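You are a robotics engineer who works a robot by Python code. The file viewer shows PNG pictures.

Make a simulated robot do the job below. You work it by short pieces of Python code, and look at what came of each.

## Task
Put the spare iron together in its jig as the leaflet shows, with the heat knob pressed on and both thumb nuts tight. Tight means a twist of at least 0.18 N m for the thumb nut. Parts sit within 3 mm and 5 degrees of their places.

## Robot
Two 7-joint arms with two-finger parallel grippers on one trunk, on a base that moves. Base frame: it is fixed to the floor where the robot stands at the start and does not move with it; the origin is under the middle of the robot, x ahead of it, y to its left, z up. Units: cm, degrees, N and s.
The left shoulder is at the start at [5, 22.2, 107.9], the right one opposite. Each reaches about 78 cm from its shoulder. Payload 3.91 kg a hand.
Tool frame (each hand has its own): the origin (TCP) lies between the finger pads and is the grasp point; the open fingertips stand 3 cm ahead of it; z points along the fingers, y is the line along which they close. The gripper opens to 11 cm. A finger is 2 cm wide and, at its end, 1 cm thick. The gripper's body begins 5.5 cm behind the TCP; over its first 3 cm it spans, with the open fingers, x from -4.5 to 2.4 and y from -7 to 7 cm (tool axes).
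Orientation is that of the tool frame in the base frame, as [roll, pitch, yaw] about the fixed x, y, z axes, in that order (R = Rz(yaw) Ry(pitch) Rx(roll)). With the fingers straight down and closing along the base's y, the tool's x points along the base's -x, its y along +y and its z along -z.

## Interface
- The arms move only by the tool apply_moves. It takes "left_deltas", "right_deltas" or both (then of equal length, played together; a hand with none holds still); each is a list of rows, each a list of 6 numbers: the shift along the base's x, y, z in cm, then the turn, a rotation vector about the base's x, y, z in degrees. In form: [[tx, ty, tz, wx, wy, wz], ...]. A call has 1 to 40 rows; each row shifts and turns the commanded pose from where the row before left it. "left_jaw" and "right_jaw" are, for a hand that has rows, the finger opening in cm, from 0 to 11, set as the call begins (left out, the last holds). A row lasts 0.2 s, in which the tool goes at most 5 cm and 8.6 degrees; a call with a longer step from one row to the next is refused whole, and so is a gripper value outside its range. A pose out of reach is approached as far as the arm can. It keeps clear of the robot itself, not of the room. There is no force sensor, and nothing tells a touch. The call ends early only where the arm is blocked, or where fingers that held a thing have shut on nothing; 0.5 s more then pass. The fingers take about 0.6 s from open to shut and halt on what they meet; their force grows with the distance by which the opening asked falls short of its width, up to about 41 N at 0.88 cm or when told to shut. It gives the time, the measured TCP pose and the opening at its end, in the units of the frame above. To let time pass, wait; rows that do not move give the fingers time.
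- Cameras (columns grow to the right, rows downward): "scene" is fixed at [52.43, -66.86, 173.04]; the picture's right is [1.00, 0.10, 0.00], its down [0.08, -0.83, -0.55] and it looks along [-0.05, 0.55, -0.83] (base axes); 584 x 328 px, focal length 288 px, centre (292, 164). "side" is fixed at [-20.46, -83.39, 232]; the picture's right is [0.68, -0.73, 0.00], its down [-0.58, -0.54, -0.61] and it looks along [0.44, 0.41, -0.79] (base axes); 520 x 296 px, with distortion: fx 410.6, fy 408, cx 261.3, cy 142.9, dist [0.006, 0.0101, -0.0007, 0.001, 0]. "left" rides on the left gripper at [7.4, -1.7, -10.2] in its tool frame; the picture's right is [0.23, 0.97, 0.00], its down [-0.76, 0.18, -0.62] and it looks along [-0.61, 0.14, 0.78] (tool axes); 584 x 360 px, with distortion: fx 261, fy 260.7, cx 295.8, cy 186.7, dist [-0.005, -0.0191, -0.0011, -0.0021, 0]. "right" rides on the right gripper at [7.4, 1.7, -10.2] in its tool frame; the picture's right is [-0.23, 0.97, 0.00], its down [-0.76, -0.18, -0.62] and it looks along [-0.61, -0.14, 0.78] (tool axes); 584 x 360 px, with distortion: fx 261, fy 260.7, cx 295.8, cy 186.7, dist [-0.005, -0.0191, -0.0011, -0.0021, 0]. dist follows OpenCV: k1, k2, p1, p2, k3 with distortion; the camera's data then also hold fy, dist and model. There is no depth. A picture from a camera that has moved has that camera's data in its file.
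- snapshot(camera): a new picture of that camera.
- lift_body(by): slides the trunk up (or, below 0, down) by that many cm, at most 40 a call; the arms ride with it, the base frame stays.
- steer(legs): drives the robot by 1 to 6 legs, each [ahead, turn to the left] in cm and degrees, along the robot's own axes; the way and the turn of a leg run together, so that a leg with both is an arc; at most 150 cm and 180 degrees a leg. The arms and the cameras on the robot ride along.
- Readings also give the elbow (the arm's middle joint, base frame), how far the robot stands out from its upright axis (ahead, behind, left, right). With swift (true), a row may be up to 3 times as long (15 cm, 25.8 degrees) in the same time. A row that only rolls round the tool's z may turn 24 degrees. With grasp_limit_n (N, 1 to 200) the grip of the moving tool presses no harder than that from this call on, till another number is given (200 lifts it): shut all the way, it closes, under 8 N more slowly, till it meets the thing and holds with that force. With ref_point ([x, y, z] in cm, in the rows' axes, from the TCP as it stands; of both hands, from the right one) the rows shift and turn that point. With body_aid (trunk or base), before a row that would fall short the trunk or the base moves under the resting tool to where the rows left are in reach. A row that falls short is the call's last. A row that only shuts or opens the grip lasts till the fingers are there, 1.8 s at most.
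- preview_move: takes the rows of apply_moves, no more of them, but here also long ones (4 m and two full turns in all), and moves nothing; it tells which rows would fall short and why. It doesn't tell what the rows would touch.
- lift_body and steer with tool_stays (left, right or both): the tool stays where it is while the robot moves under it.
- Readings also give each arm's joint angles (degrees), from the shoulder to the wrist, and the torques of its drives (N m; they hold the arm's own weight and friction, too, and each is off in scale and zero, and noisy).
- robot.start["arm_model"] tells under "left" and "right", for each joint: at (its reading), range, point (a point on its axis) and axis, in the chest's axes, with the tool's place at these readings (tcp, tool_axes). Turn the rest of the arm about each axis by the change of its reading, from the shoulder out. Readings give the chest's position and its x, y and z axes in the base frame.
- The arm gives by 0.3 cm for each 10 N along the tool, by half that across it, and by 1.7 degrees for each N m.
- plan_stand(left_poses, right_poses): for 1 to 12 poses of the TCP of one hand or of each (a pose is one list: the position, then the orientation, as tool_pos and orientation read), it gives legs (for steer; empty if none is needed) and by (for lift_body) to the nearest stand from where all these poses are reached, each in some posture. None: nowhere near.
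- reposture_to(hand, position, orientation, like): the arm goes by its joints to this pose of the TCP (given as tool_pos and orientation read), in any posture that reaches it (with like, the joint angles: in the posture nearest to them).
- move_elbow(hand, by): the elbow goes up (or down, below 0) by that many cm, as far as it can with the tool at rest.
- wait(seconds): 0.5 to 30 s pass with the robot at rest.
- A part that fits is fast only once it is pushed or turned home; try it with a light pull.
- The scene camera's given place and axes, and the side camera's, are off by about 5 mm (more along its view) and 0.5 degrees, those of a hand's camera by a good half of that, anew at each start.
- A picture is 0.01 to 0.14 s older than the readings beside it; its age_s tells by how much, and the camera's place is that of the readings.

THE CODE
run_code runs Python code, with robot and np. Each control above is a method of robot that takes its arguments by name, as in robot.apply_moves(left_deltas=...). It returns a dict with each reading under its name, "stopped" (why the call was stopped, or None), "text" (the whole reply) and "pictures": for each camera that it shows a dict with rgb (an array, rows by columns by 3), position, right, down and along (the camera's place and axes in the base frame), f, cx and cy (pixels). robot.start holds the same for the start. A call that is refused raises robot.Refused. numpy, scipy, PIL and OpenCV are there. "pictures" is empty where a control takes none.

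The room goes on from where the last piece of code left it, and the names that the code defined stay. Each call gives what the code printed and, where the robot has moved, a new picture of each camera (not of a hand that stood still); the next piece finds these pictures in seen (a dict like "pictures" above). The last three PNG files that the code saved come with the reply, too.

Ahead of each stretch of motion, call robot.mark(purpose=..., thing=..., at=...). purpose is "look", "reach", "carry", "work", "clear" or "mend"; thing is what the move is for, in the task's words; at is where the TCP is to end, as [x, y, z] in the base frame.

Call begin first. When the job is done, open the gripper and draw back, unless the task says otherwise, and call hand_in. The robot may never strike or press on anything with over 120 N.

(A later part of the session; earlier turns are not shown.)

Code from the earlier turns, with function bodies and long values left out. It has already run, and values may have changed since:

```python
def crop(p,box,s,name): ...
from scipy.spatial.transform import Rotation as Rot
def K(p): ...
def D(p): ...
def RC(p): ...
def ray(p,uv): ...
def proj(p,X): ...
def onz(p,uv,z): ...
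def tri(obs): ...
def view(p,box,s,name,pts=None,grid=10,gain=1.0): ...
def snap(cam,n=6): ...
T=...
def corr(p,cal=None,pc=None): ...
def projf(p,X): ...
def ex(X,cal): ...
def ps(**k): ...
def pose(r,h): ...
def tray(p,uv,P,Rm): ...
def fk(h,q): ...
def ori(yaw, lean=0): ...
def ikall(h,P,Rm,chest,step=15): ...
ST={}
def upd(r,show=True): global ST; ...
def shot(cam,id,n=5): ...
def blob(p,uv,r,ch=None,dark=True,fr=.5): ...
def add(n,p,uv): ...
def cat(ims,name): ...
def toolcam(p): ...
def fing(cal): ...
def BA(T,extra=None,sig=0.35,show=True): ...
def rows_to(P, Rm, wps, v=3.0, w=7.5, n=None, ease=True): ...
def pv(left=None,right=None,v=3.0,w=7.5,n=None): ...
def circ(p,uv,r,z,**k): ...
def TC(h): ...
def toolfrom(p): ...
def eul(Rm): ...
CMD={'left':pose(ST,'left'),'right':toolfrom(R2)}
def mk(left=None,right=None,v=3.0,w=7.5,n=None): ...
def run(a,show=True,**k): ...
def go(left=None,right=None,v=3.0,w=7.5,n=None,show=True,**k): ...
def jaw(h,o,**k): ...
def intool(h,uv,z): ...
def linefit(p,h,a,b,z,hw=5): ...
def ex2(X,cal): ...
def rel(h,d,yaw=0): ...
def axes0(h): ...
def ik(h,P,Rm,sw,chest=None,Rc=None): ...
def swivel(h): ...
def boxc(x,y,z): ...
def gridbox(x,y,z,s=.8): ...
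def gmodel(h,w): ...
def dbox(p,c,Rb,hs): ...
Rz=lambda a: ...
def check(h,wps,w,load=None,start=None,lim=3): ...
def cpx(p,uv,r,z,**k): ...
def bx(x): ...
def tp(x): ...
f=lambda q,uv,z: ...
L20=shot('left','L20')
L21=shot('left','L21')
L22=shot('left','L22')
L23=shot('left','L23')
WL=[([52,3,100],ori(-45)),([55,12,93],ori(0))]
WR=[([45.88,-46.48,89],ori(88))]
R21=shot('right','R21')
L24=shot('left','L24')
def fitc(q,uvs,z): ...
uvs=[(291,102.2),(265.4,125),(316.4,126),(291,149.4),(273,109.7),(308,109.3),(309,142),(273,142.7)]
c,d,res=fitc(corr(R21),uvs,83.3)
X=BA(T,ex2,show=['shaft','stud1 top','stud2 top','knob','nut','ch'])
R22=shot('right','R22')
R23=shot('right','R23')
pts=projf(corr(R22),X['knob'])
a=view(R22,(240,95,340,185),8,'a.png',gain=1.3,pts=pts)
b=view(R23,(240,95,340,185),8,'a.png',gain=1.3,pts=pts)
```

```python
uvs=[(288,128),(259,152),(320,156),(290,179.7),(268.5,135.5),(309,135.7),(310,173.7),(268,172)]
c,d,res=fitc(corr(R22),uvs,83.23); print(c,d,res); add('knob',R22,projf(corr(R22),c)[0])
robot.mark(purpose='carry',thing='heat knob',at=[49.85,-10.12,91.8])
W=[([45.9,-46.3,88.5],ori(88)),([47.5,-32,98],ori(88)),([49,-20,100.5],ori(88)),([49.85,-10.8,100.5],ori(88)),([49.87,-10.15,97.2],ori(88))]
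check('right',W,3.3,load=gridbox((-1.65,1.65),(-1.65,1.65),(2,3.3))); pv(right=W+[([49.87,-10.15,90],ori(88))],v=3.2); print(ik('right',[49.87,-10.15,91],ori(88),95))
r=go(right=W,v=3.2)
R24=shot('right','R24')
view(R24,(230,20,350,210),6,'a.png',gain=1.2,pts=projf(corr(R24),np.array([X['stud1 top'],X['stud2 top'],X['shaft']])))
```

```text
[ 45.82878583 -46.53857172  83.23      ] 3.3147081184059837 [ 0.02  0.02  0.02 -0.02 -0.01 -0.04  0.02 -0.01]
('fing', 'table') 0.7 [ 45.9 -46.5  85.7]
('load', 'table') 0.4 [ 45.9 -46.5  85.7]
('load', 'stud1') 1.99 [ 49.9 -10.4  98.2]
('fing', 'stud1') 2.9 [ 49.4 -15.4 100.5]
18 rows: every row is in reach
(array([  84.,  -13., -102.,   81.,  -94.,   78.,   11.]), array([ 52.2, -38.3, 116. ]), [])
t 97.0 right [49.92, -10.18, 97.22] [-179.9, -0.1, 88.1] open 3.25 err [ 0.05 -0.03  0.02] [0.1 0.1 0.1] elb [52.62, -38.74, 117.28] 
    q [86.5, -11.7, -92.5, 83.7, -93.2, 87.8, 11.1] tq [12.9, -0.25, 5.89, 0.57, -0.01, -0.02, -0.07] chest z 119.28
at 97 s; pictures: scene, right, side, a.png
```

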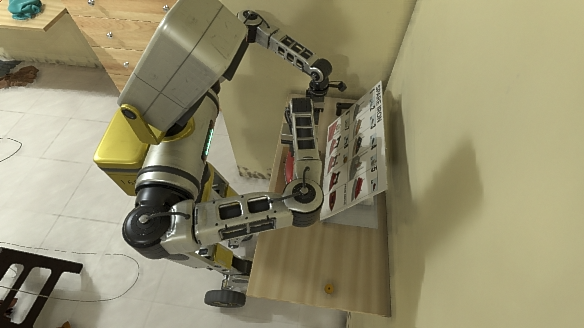

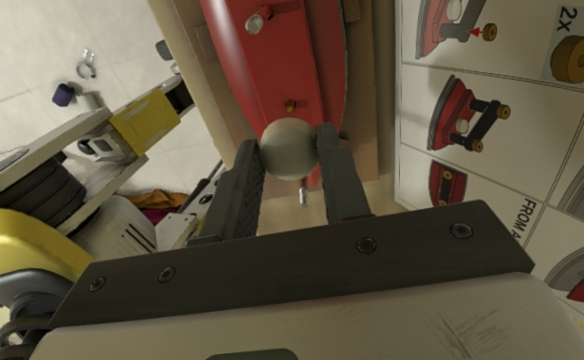

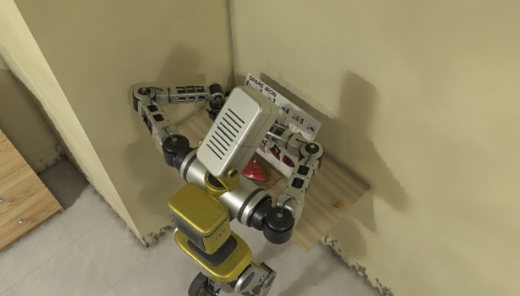

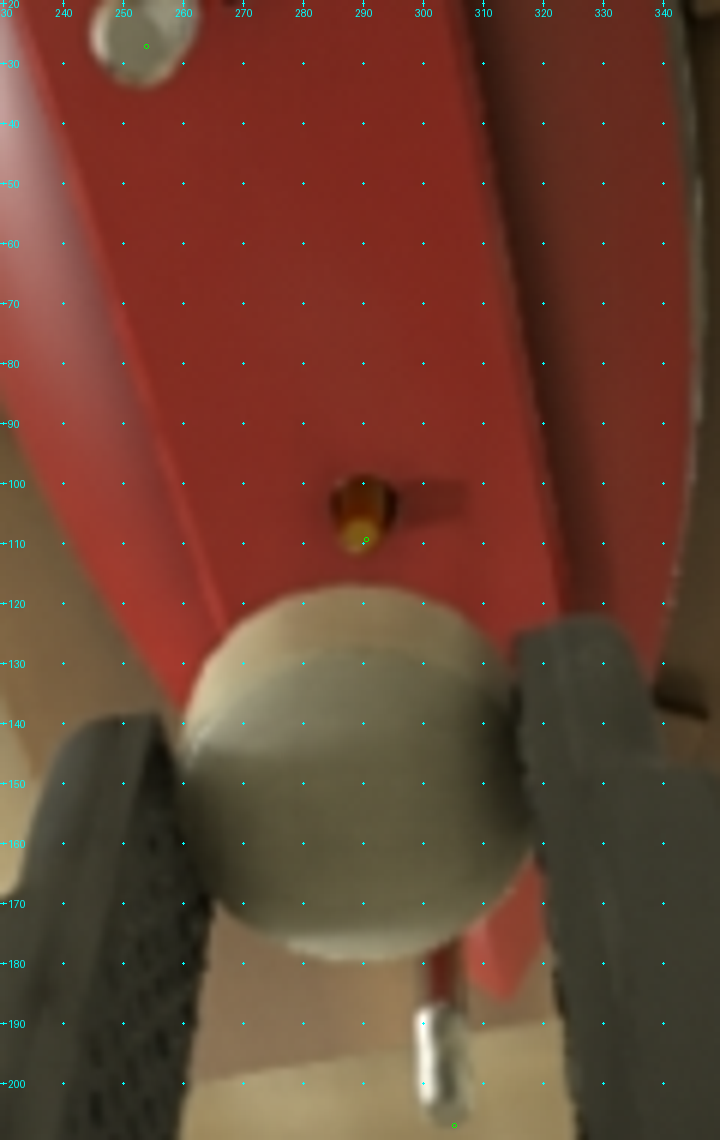

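```python
add('shaft',R24,(289.2,108.8)); add('stud2 top',R24,(252,26.8)); add('stud1 top',R24,(303.9,205.2)); add('ch2',R24,(290.2,103.7))
X=BA(T,ex2,show=['shaft','stud1 top','stud2 top','knob'])
P22,R22_=toolfrom(R22); KT=R22_.T@(X['knob']-P22); KB=R22_.T@(X['knob']-[0,0,1.2]-P22); print(KT,KB)
Pa,Ra=toolfrom(R24); e=X['shaft']-(Pa+Ra@KB); print(Pa,eul(Ra),e)
r=go(right=[rel('right',[e[0],e[1],e[2]+.35])],v=1.6)
R25=shot('right','R25'); L25=shot('left','L25')
a=view(R25,(200,20,350,240),4.5,'a.png',gain=1.2,pts=projf(corr(R25),np.array([X['stud1 top'],X['stud2 top'],X['ch1']])))
th=np.arange(0,6.28,.3); ring=lambda c,r_:np.c_[c[0]+r_*np.cos(th),c[1]+r_*np.sin(th),np.full(len(th),c[2])]
b=view(L25,(495,210,575,290),12,'a.png',gain=1.2,pts=projf(corr(L24),np.r_[ring(X['shaft']+[0,0,.35],1.65),ring(X['shaft']+[0,0,1.55],1.65)])); cat([a,b],'a.png')
```

```text
scene [ 0.27 -0.6   0.28  0.17  0.33 -0.26] [0.27 0.25 0.13 0.13 0.15 0.1 ]
side [-0.27 -0.29 -0.31  0.41  0.16 -0.06] [0.41 0.46 0.28 0.14 0.13 0.09]
left [ 0.03 -0.01  0.05  0.11  0.24  0.09] [0.03 0.05 0.05 0.08 0.07 0.06]
right [ 0.27 -0.04 -0.03 -0.2   0.37  0.16] [0.03 0.04 0.05 0.07 0.07 0.06]
L19 [ 0.01  0.09  0.02 -0.02  0.    0.  ]
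L20 [-0.11 -0.08  0.03 -0.01  0.01  0.02]
L11 [-0.03 -0.04 -0.01  0.02 -0.02 -0.  ]
knob [ 45.86 -46.5   83.25] +- [0.04 0.05 0.1 ] res [0.1, 0.1, 0.0, 0.2, 0.1, 0.2, 0.0]
stud2 top [50.12 -3.86 94.9 ] +- [0.02 0.03 0.06] res [0.1, 0.2, 0.2, 0.1, 0.1, 0.1, 0.0, 0.0, 0.2, 0.2, 0.3, 0.2, 0.5, 0.1]
stud1 top0 [ 49.74 -14.26  94.52] +- [0.04 0.04 0.09] res [0.5, 0.7, 0.2]
stud1 top [ 49.75 -14.23  94.91] +- [0.02 0.03 0.06] res [0.1, 0.3, 0.4, 0.1, 0.1, 0.2, 0.3, 0.3]
shaft [ 49.85 -10.12  88.5 ] +- [0.02 0.03 0.07] res [0.7, 0.1, 0.2, 0.5, 0.3, 0.2]
[-0.04495022  0.02831688  2.04406493] [-0.04587753  0.03059204  3.24406241]
[ 49.91942965 -10.06680397  97.29471897] [ 1.7998e+02 -5.0000e-02  8.7950e+01] [-0.10408576 -0.01092387 -5.55353842]
t 98.3 right [49.91, -10.13, 92.04] [-179.9, -0.1, 88.1] open 3.25 err [0.14 0.03 0.04] [0.1 0.1 0.1] elb [51.93, -38.73, 115.01] 
    q [81.6, -12.0, -97.6, 81.8, -97.3, 83.0, 10.5] tq [12.37, -1.94, 5.49, 0.34, -0.06, -0.07, -0.07] chest z 119.28
at 98 s; pictures: scene, right, side, a.png
```

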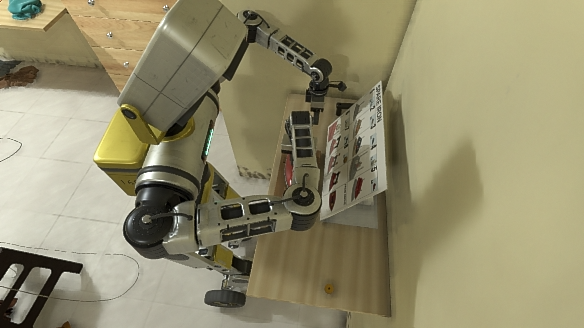

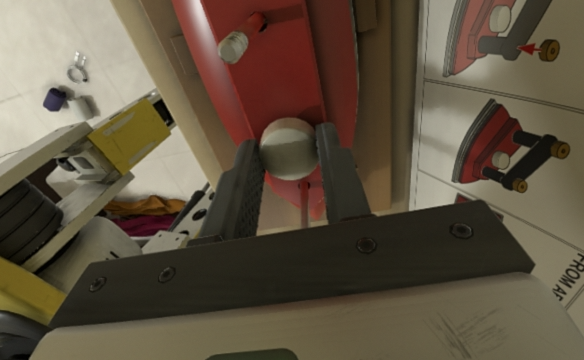

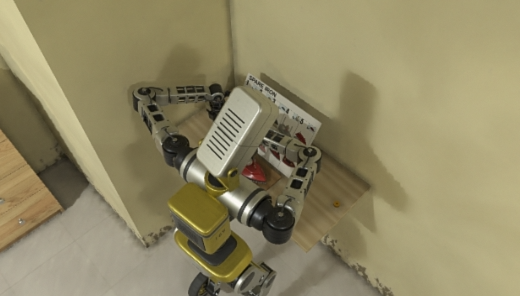

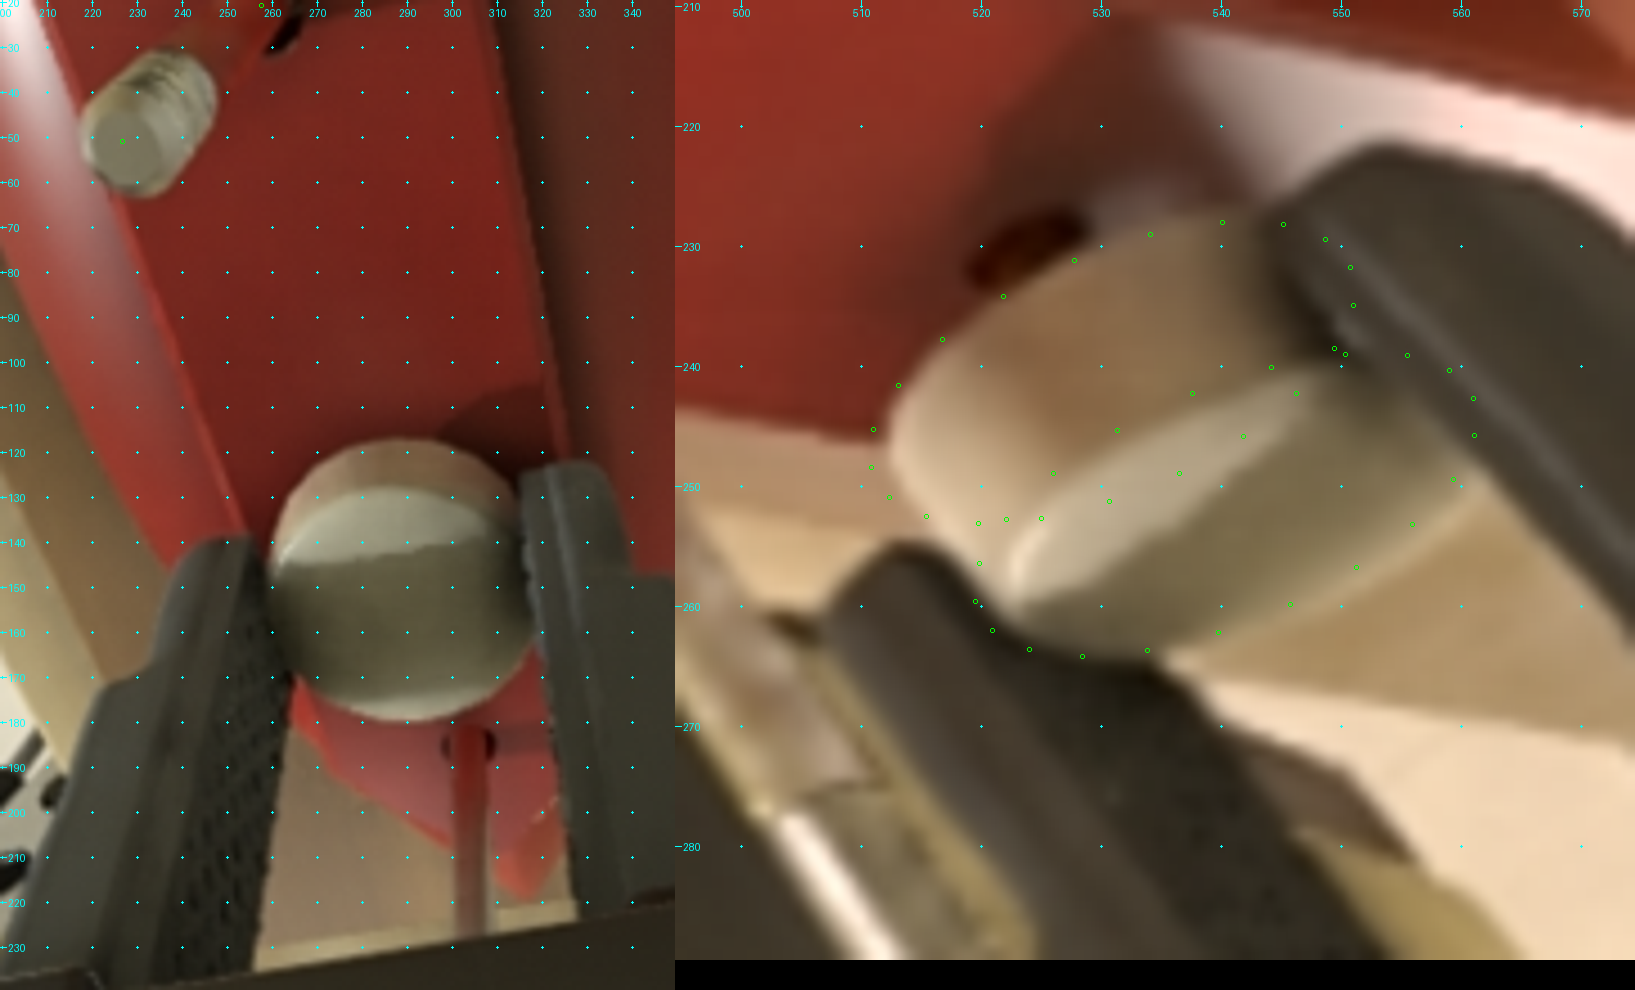

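```python
add('stud2 top',R25,(228.2,53.6)); add('ch3',R25,(303.7,185.3))
X=BA(T,ex2,show=['shaft'])
Pa,Ra=toolfrom(R25); e=X['shaft']-(Pa+Ra@KB); print(Pa,eul(Ra),e)
q=corr(L24); kb=Pa+Ra@KB
b=view(L25,(495,210,575,290),12,'a.png',gain=1.2,pts=projf(q,np.r_[ring(kb,1.65),ring(kb+[0,0,1.2],1.65)]))
```

```text
scene [ 0.27 -0.61  0.28  0.16  0.33 -0.26] [0.27 0.25 0.13 0.13 0.15 0.1 ]
side [-0.28 -0.29 -0.31  0.41  0.16 -0.07] [0.41 0.46 0.28 0.14 0.13 0.09]
left [ 0.03 -0.01  0.05  0.11  0.23  0.09] [0.03 0.05 0.05 0.08 0.07 0.06]
right [ 0.27 -0.05 -0.04 -0.22  0.38  0.16] [0.03 0.04 0.05 0.07 0.07 0.06]
L19 [ 0.01  0.09  0.02 -0.02  0.    0.  ]
L20 [-0.11 -0.08  0.04 -0.01  0.01  0.03]
L11 [-0.03 -0.04 -0.01  0.02 -0.02 -0.  ]
shaft [ 49.84 -10.12  88.49] +- [0.02 0.03 0.07] res [0.7, 0.1, 0.3, 0.5, 0.3, 0.3]
[ 49.91083206 -10.09574059  92.21077201] [ 1.7998e+02 -6.0000e-02  8.7950e+01] [-0.09948354  0.01737288 -0.47632908]
at 98 s; pictures: a.png
```

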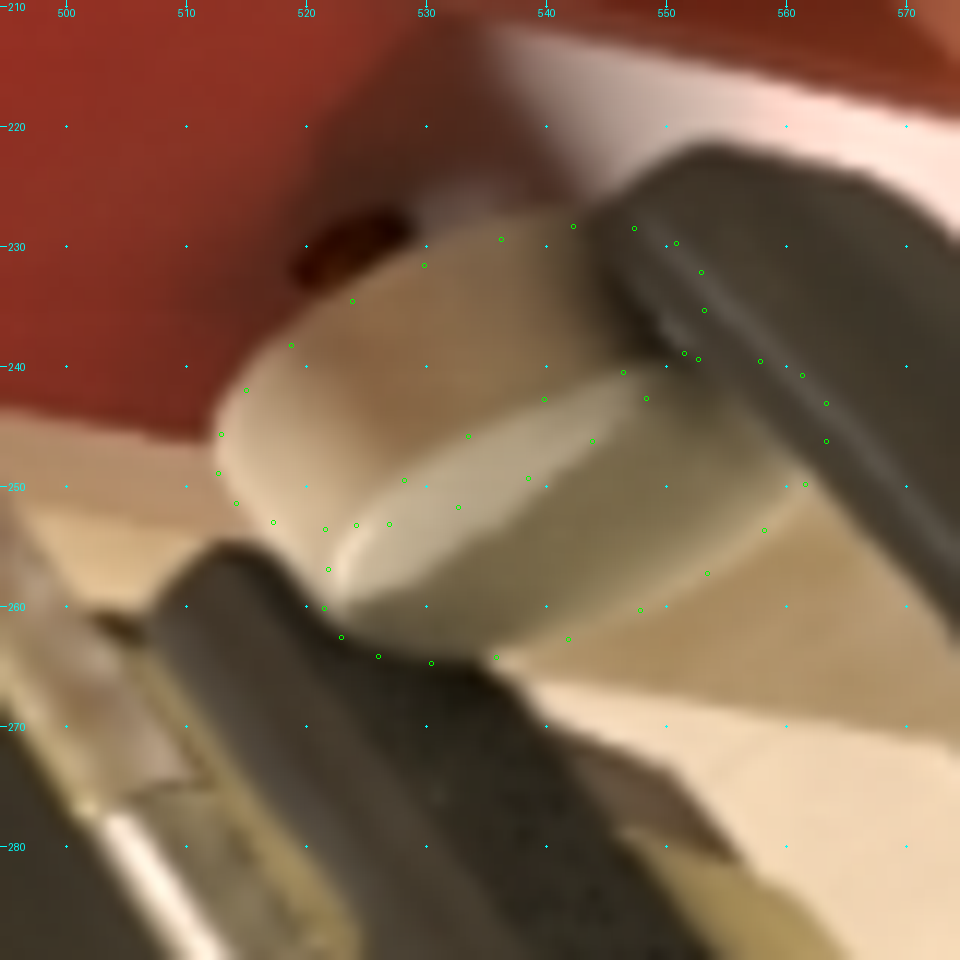

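```python
def wrench(h,r,tq0):
    q=np.array(r[h+'_joint angles']); p0,R0,_=fk(h,q); J=[]
    for i in range(7):
        dq=q.copy(); dq[i]+=.01; p1,R1_,_=fk(h,dq); J.append(np.r_[(p1-p0)/100,Rot.from_matrix(R1_@R0.T).as_rotvec()]/np.radians(.01))
    J=np.array(J); w=1/np.array([.5,.7,.3,.5,.12,.12,.05]); A_=np.r_[J*w[:,None],np.diag([.03,.03,0,1.5,1.5,0])]
    return -np.linalg.lstsq(A_,np.r_[(np.array(r[h+'_joint torques'])-tq0)*w,np.zeros(6)],rcond=None)[0].round(2)
tq0=np.array([12.6,-1.2,5.55,.5,0,0,-.08])
robot.mark(purpose='work',thing='heat knob',at=[49.82,-10.1,91])
r=go(right=[rel('right',[-.13,.02,-.1]),rel('right',[-.13,.02,-.75])],v=.3); print('force on hand',wrench('right',r,tq0))
R26=shot('right','R26'); L26=shot('left','L26')
def kview(Rp,Lp,name='a.png'):
    a=view(Rp,(200,20,350,240),4.5,name,gain=1.2)
    b=view(Lp,(495,210,575,290),12,name,gain=1.2,pts=projf(corr(L24),np.r_[ring(np.r_[X['shaft'][:2],87.68],1.65),ring(np.r_[X['shaft'][:2],88.88],1.65)])); cat([a,b],name)
kview(R26,L26)
```

```text
t 99.5 right [49.71, -10.02, 91.29] [-179.9, -0.1, 88.0] open 3.25 err [0.07 0.12 0.04] [0.1 0.1 0. ] elb [51.96, -38.6, 114.55] 
    q [80.8, -12.1, -98.5, 81.6, -97.9, 82.2, 10.7] tq [12.04, -2.05, 5.35, 1.13, 0.08, -0.01, -0.07] chest z 119.28
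force on hand [ 2.02 -0.45  0.68  0.08  0.29  0.01]
at 99 s; pictures: scene, right, side, a.png
```

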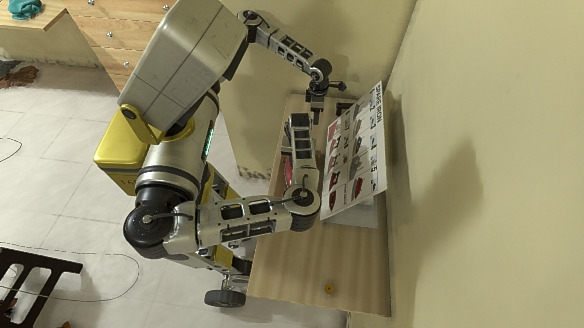

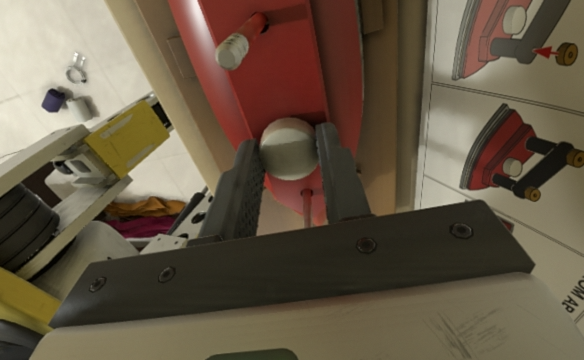

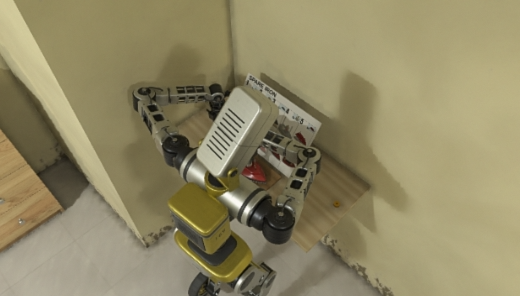

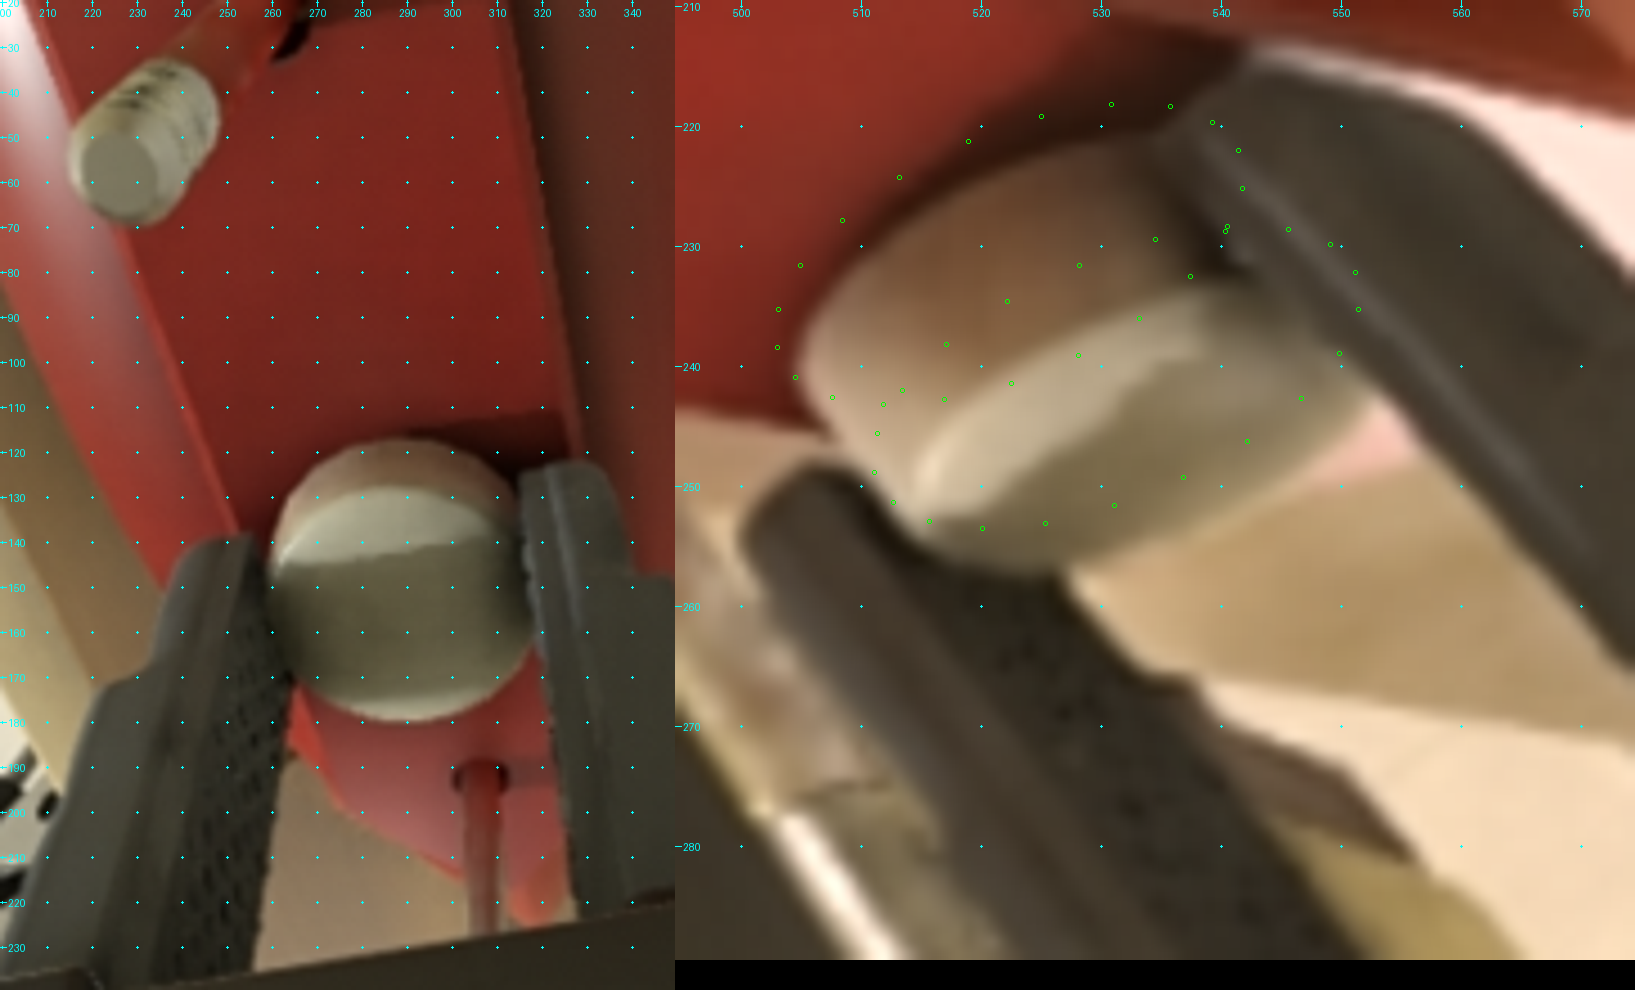

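```python
for i in range(3):
    r=go(right=[rel('right',[.01,0,-.42])],v=.3); print('force on hand',wrench('right',r,tq0))
    Rp=shot('right','Rk%d'%i,3); print('stud px',blob(Rp,(225,61),16,ch=[0,1,0],dark=False))
R27=shot('right','R27'); L27=shot('left','L27'); kview(R27,L27)
```

```text
t 100.1 right [49.8, -10.13, 91.04] [180.0, -0.1, 88.1] open 3.25 err [0.15 0.01 0.21] [ 0.1 -0.   0.1] elb [51.99, -38.91, 114.28] 
    q [80.7, -12.2, -98.7, 81.3, -98.1, 82.0, 10.5] tq [10.77, -2.14, 4.12, 0.77, 0.26, 0.03, -0.1] chest z 119.29
force on hand [ 1.77 -1.29  4.88  0.29  0.07 -0.02]
stud px (np.float64(223.55), np.float64(56.89))
t 100.6 right [49.79, -10.12, 91.03] [179.8, 0.0, 87.8] open 3.25 err [0.13 0.02 0.62] [-0.01 -0.2  -0.2 ] elb [51.99, -38.91, 114.28] 
    q [80.6, -12.3, -98.7, 81.3, -98.3, 82.0, 10.6] tq [7.46, -2.25, 1.81, 0.43, 0.29, -0.37, -0.13] chest z 119.25
force on hand [ 1.76 -3.75 14.98  0.33 -0.02 -0.05]
stud px (np.float64(216.25), np.float64(59.04))
t 101.1 right [49.78, -10.11, 91.01] [179.8, 0.0, 87.8] open 3.25 err [0.11 0.03 1.02] [-0.01 -0.2  -0.2 ] elb [52.0, -38.42, 114.48] 
    q [80.6, -12.4, -98.7, 81.1, -98.3, 82.0, 10.5] tq [4.82, -2.04, -0.77, 0.13, 0.28, -0.71, -0.12] chest z 119.26
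force on hand [ 1.740e+00 -5.050e+00  2.487e+01  2.400e-01 -2.000e-02 -4.000e-02]
stud px (np.float64(217.98), np.float64(59.99))
at 101 s; pictures: scene, side, a.png
```

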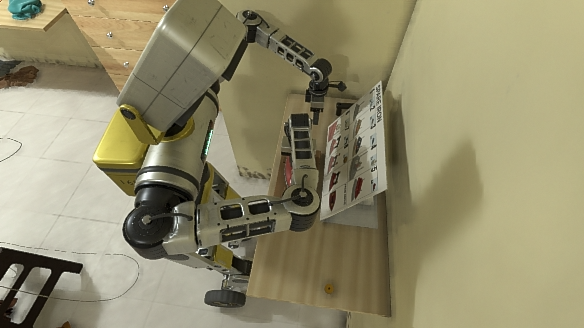

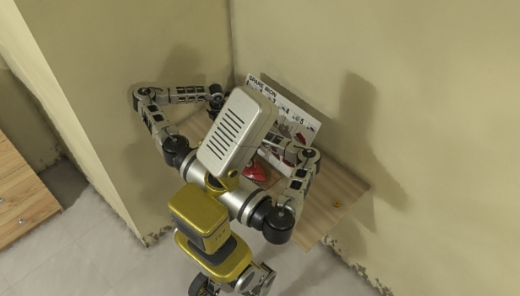

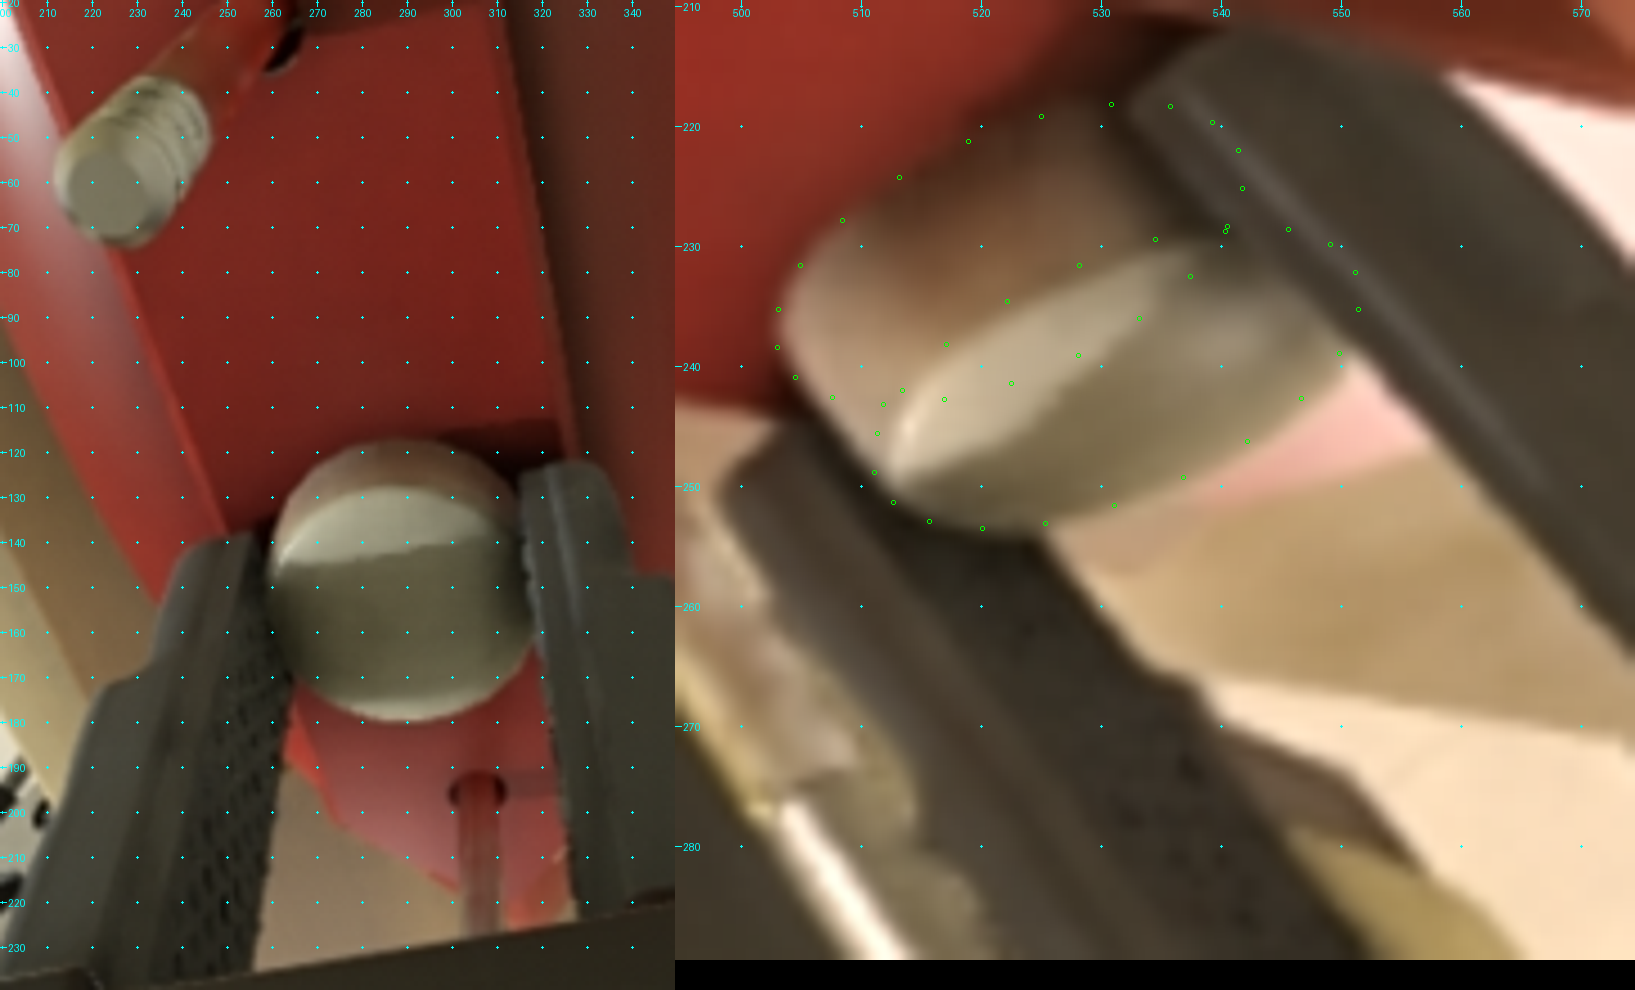

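```python
r=go(right=[rel('right',[0,0,-.45])],v=.5); print('force on hand',wrench('right',r,tq0))
R28=shot('right','R28'); L28=shot('left','L28')
z=CMD['right'][0][2]
r=go(right=[rel('right',[0,0,91.72-z])],v=.5); print('force on hand',wrench('right',r,tq0))
R29=shot('right','R29'); L29=shot('left','L29')
a=view(L28,(440,135,584,290),6,'a.png',gain=1.4); b=view(L29,(440,135,584,290),6,'a.png',gain=1.4); cat([a,b],'a.png')
```

```text
t 101.5 right [49.8, -10.0, 91.06] [179.7, -0.3, 88.1] open 3.25 err [0.13 0.14 1.52] [ 0.29 -0.31  0.1 ] elb [51.86, -38.56, 114.19] 
    q [80.5, -12.5, -98.8, 80.9, -98.5, 81.9, 10.4] tq [1.47, -1.81, -3.76, -0.17, 0.2, -1.08, -0.12] chest z 119.38
force on hand [ 1.85 -6.69 36.6   0.17  0.06 -0.04]
t 103.0 right [49.72, -10.08, 91.73] [180.0, -0.1, 88.0] open 3.25 err [0.05 0.06 0.01] [ 0.1 -0.   0. ] elb [52.27, -38.53, 114.59] 
    q [81.3, -12.2, -98.1, 81.8, -97.6, 82.6, 10.8] tq [13.27, -2.29, 6.42, 0.89, 0.32, 0.2, -0.16] chest z 119.31
force on hand [ 1.21 -0.51 -3.63  0.32 -0.07 -0.08]
at 103 s; pictures: scene, right, side, a.png
```

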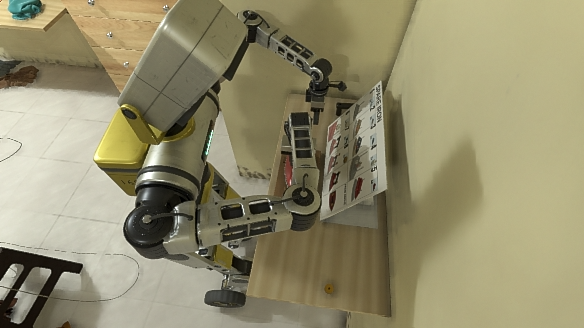

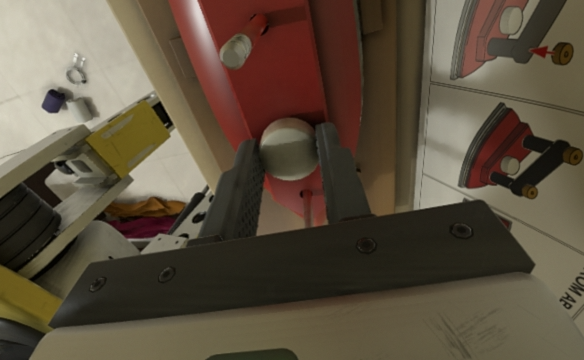

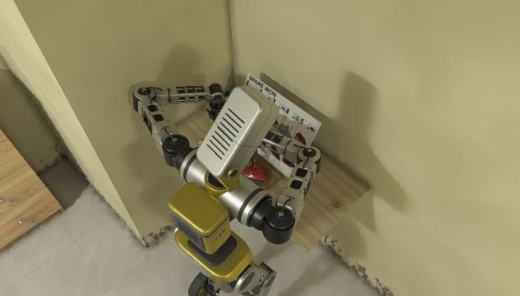

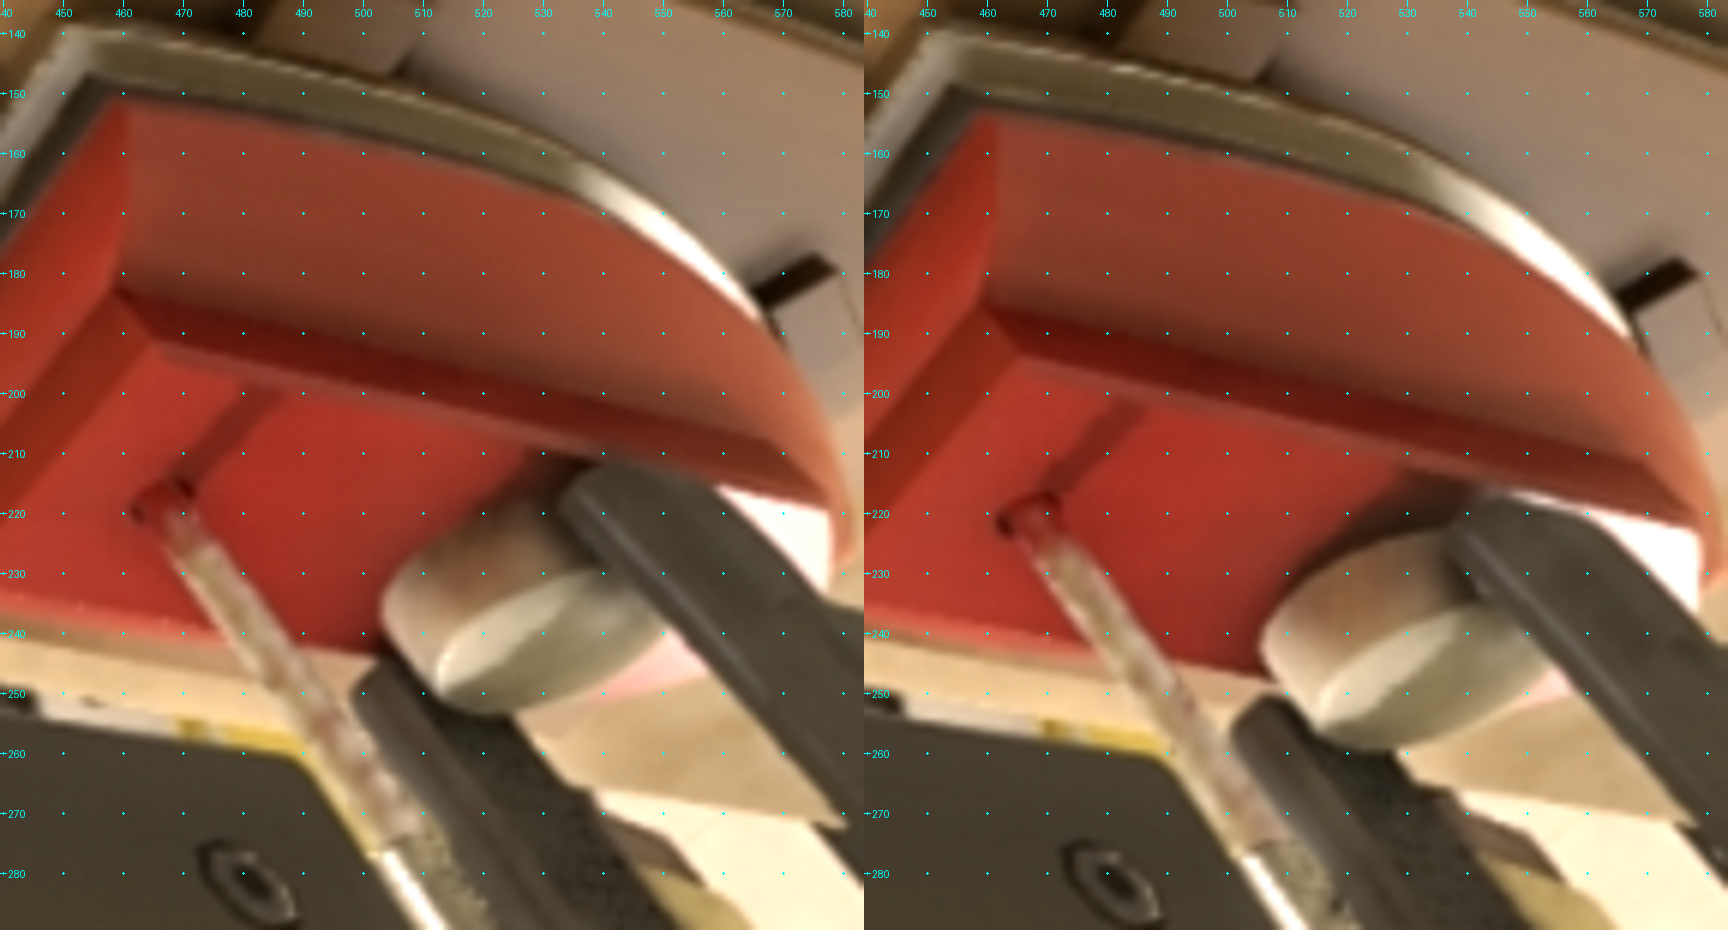

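```python
z=CMD['right'][0][2]
r=go(right=[rel('right',[.05,0,90.8-z])],v=.5); print('force on hand',wrench('right',r,tq0))
robot.mark(purpose='clear',thing='heat knob',at=[49.8,-10.1,100.3])
r=run({'right_deltas':[[0,0,.25,0,0,0],[0,0,0,0,0,0]]},right_jaw=5.5)
r=go(right=[([49.8,-10.1,100.3],None)],v=3.5)
R30=shot('right','R30'); L30=shot('left','L30')
a=view(L24,(440,135,584,290),6,'a.png',gain=1.2); b=view(L30,(440,135,584,290),6,'a.png',gain=1.2); cat([a,b],'a.png')
```

```text
t 103.9 right [49.67, -10.17, 91.11] [-179.8, -0.1, 87.9] open 3.25 err [-0.05 -0.03  0.31] [ 0.11  0.2  -0.1 ] elb [51.96, -38.6, 114.2] 
    q [80.6, -12.2, -98.6, 81.2, -98.0, 82.0, 10.4] tq [10.99, -1.45, 3.9, 0.84, -0.04, -0.03, -0.03] chest z 119.33
force on hand [ 1.62 -0.11  5.44 -0.01  0.34  0.05]
t 104.4 right [49.66, -10.18, 91.08] [-179.9, -0.2, 87.9] open 5.53 err [-0.06 -0.04  0.03] [ 0.2   0.09 -0.1 ] elb [51.96, -38.6, 114.2] 
    q [80.7, -12.2, -98.7, 81.4, -98.0, 81.9, 10.6] tq [13.19, -1.66, 5.86, 0.84, 0.09, 0.1, -0.07] chest z 119.31
t 105.6 right [49.89, -10.09, 100.34] [-179.9, -0.2, 87.9] open 5.53 err [0.09 0.01 0.04] [ 0.2   0.09 -0.1 ] elb [52.55, -38.94, 118.97] 
    q [89.6, -11.5, -89.6, 84.0, -90.4, 90.2, 11.2] tq [12.9, -0.51, 5.75, -0.23, 0.08, 0.09, -0.12] chest z 119.32
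at 106 s; pictures: scene, right, side, a.png
```

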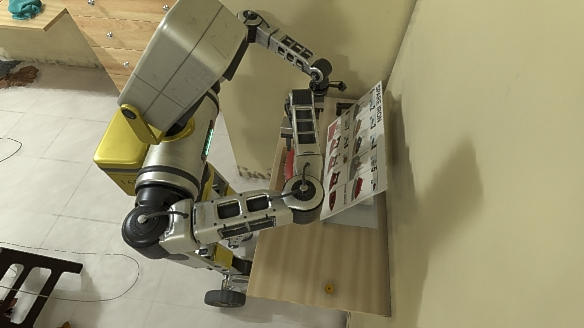

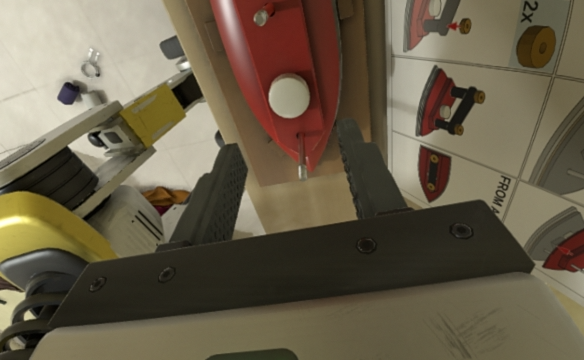

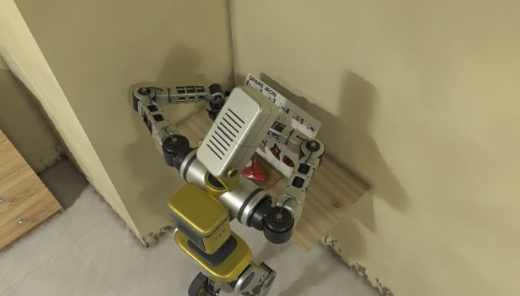

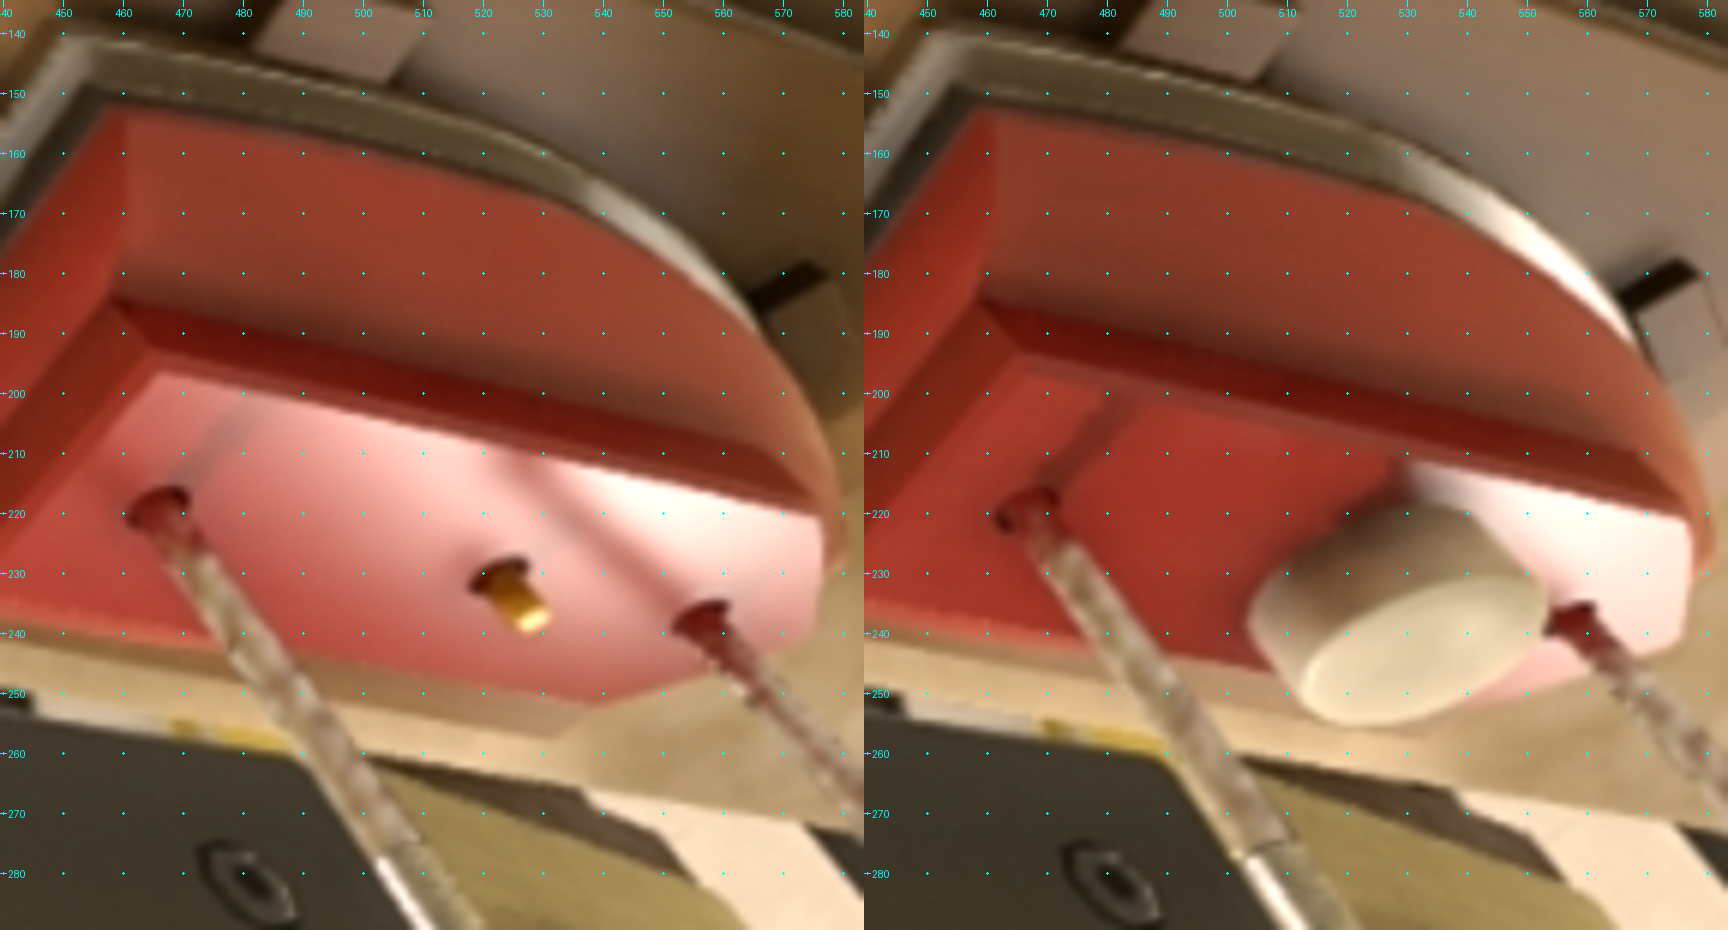

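```python
hc=(X['handle h1']+X['handle h2'])/2; d=X['handle h2']-X['handle h1']; yawh=np.degrees(np.arctan2(d[1],d[0])); print(hc,yawh)
robot.mark(purpose='reach',thing='handle',at=[hc[0],hc[1],89.3])
CMD['left']=pose(ST,'left')
WL=[([59.5,21,94],ori(1)),([hc[0],hc[1],93],ori(yawh))]; WR=[([50,-22,101.5],ori(135)),([50,-32,102],ori(195))]
check('left',WL+[([hc[0],hc[1],89.3],None)],6); check('right',WR,5.5); pv(left=WL,right=WR,v=3,w=8)
r=go(left=WL,right=WR,v=3,w=8)
L31=shot('left','L31'); R31=shot('right','R31')
view(L31,(220,0,380,240),5,'a.png',gain=1.6,pts=projf(corr(L31),np.array([X['handle h1'],X['handle h2']])))
view(R31,(400,30,584,200),6,'b.png',gain=1.2,pts=projf(corr(R31),np.array([X['stud1 top'],X['stud2 top'],X['ch1'],X['ch3']])))
```

```text
[69.74509612 22.49286128 87.95271088] 1.7830486269387846
('fing', 'handle') 1.64 [69.7 22.5 90.3]
('rail', 'leaf') 2.59 [66.9 22.1 93.3]
15 rows: every row is in reach
t 109.1 left [69.88, 22.28, 93.07] [-179.8, 0.4, 1.9] open 6.03 err [ 0.13 -0.21  0.07] [0.19 0.41 0.12] elb [42.07, 17.3, 116.56] 
    q [83.1, 46.4, -93.6, 43.9, -87.4, 81.0, -4.5] tq [13.67, 1.65, 3.41, -0.63, -0.14, 0.0, -0.04] chest z 119.32
t 109.1 right [49.9, -32.03, 101.97] [179.8, 0.0, -164.9] open 5.53 err [-0.1  -0.03 -0.03] [0.19 0.05 0.1 ] elb [51.43, -60.51, 119.1] 
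    q [89.6, 31.5, -86.0, 124.8, -88.1, 93.2, -98.0] tq [11.98, -0.58, 4.89, -0.38, -0.01, 0.08, -0.04] chest z 119.32
at 109 s; pictures: scene, right, left, side, a.png, b.png
```

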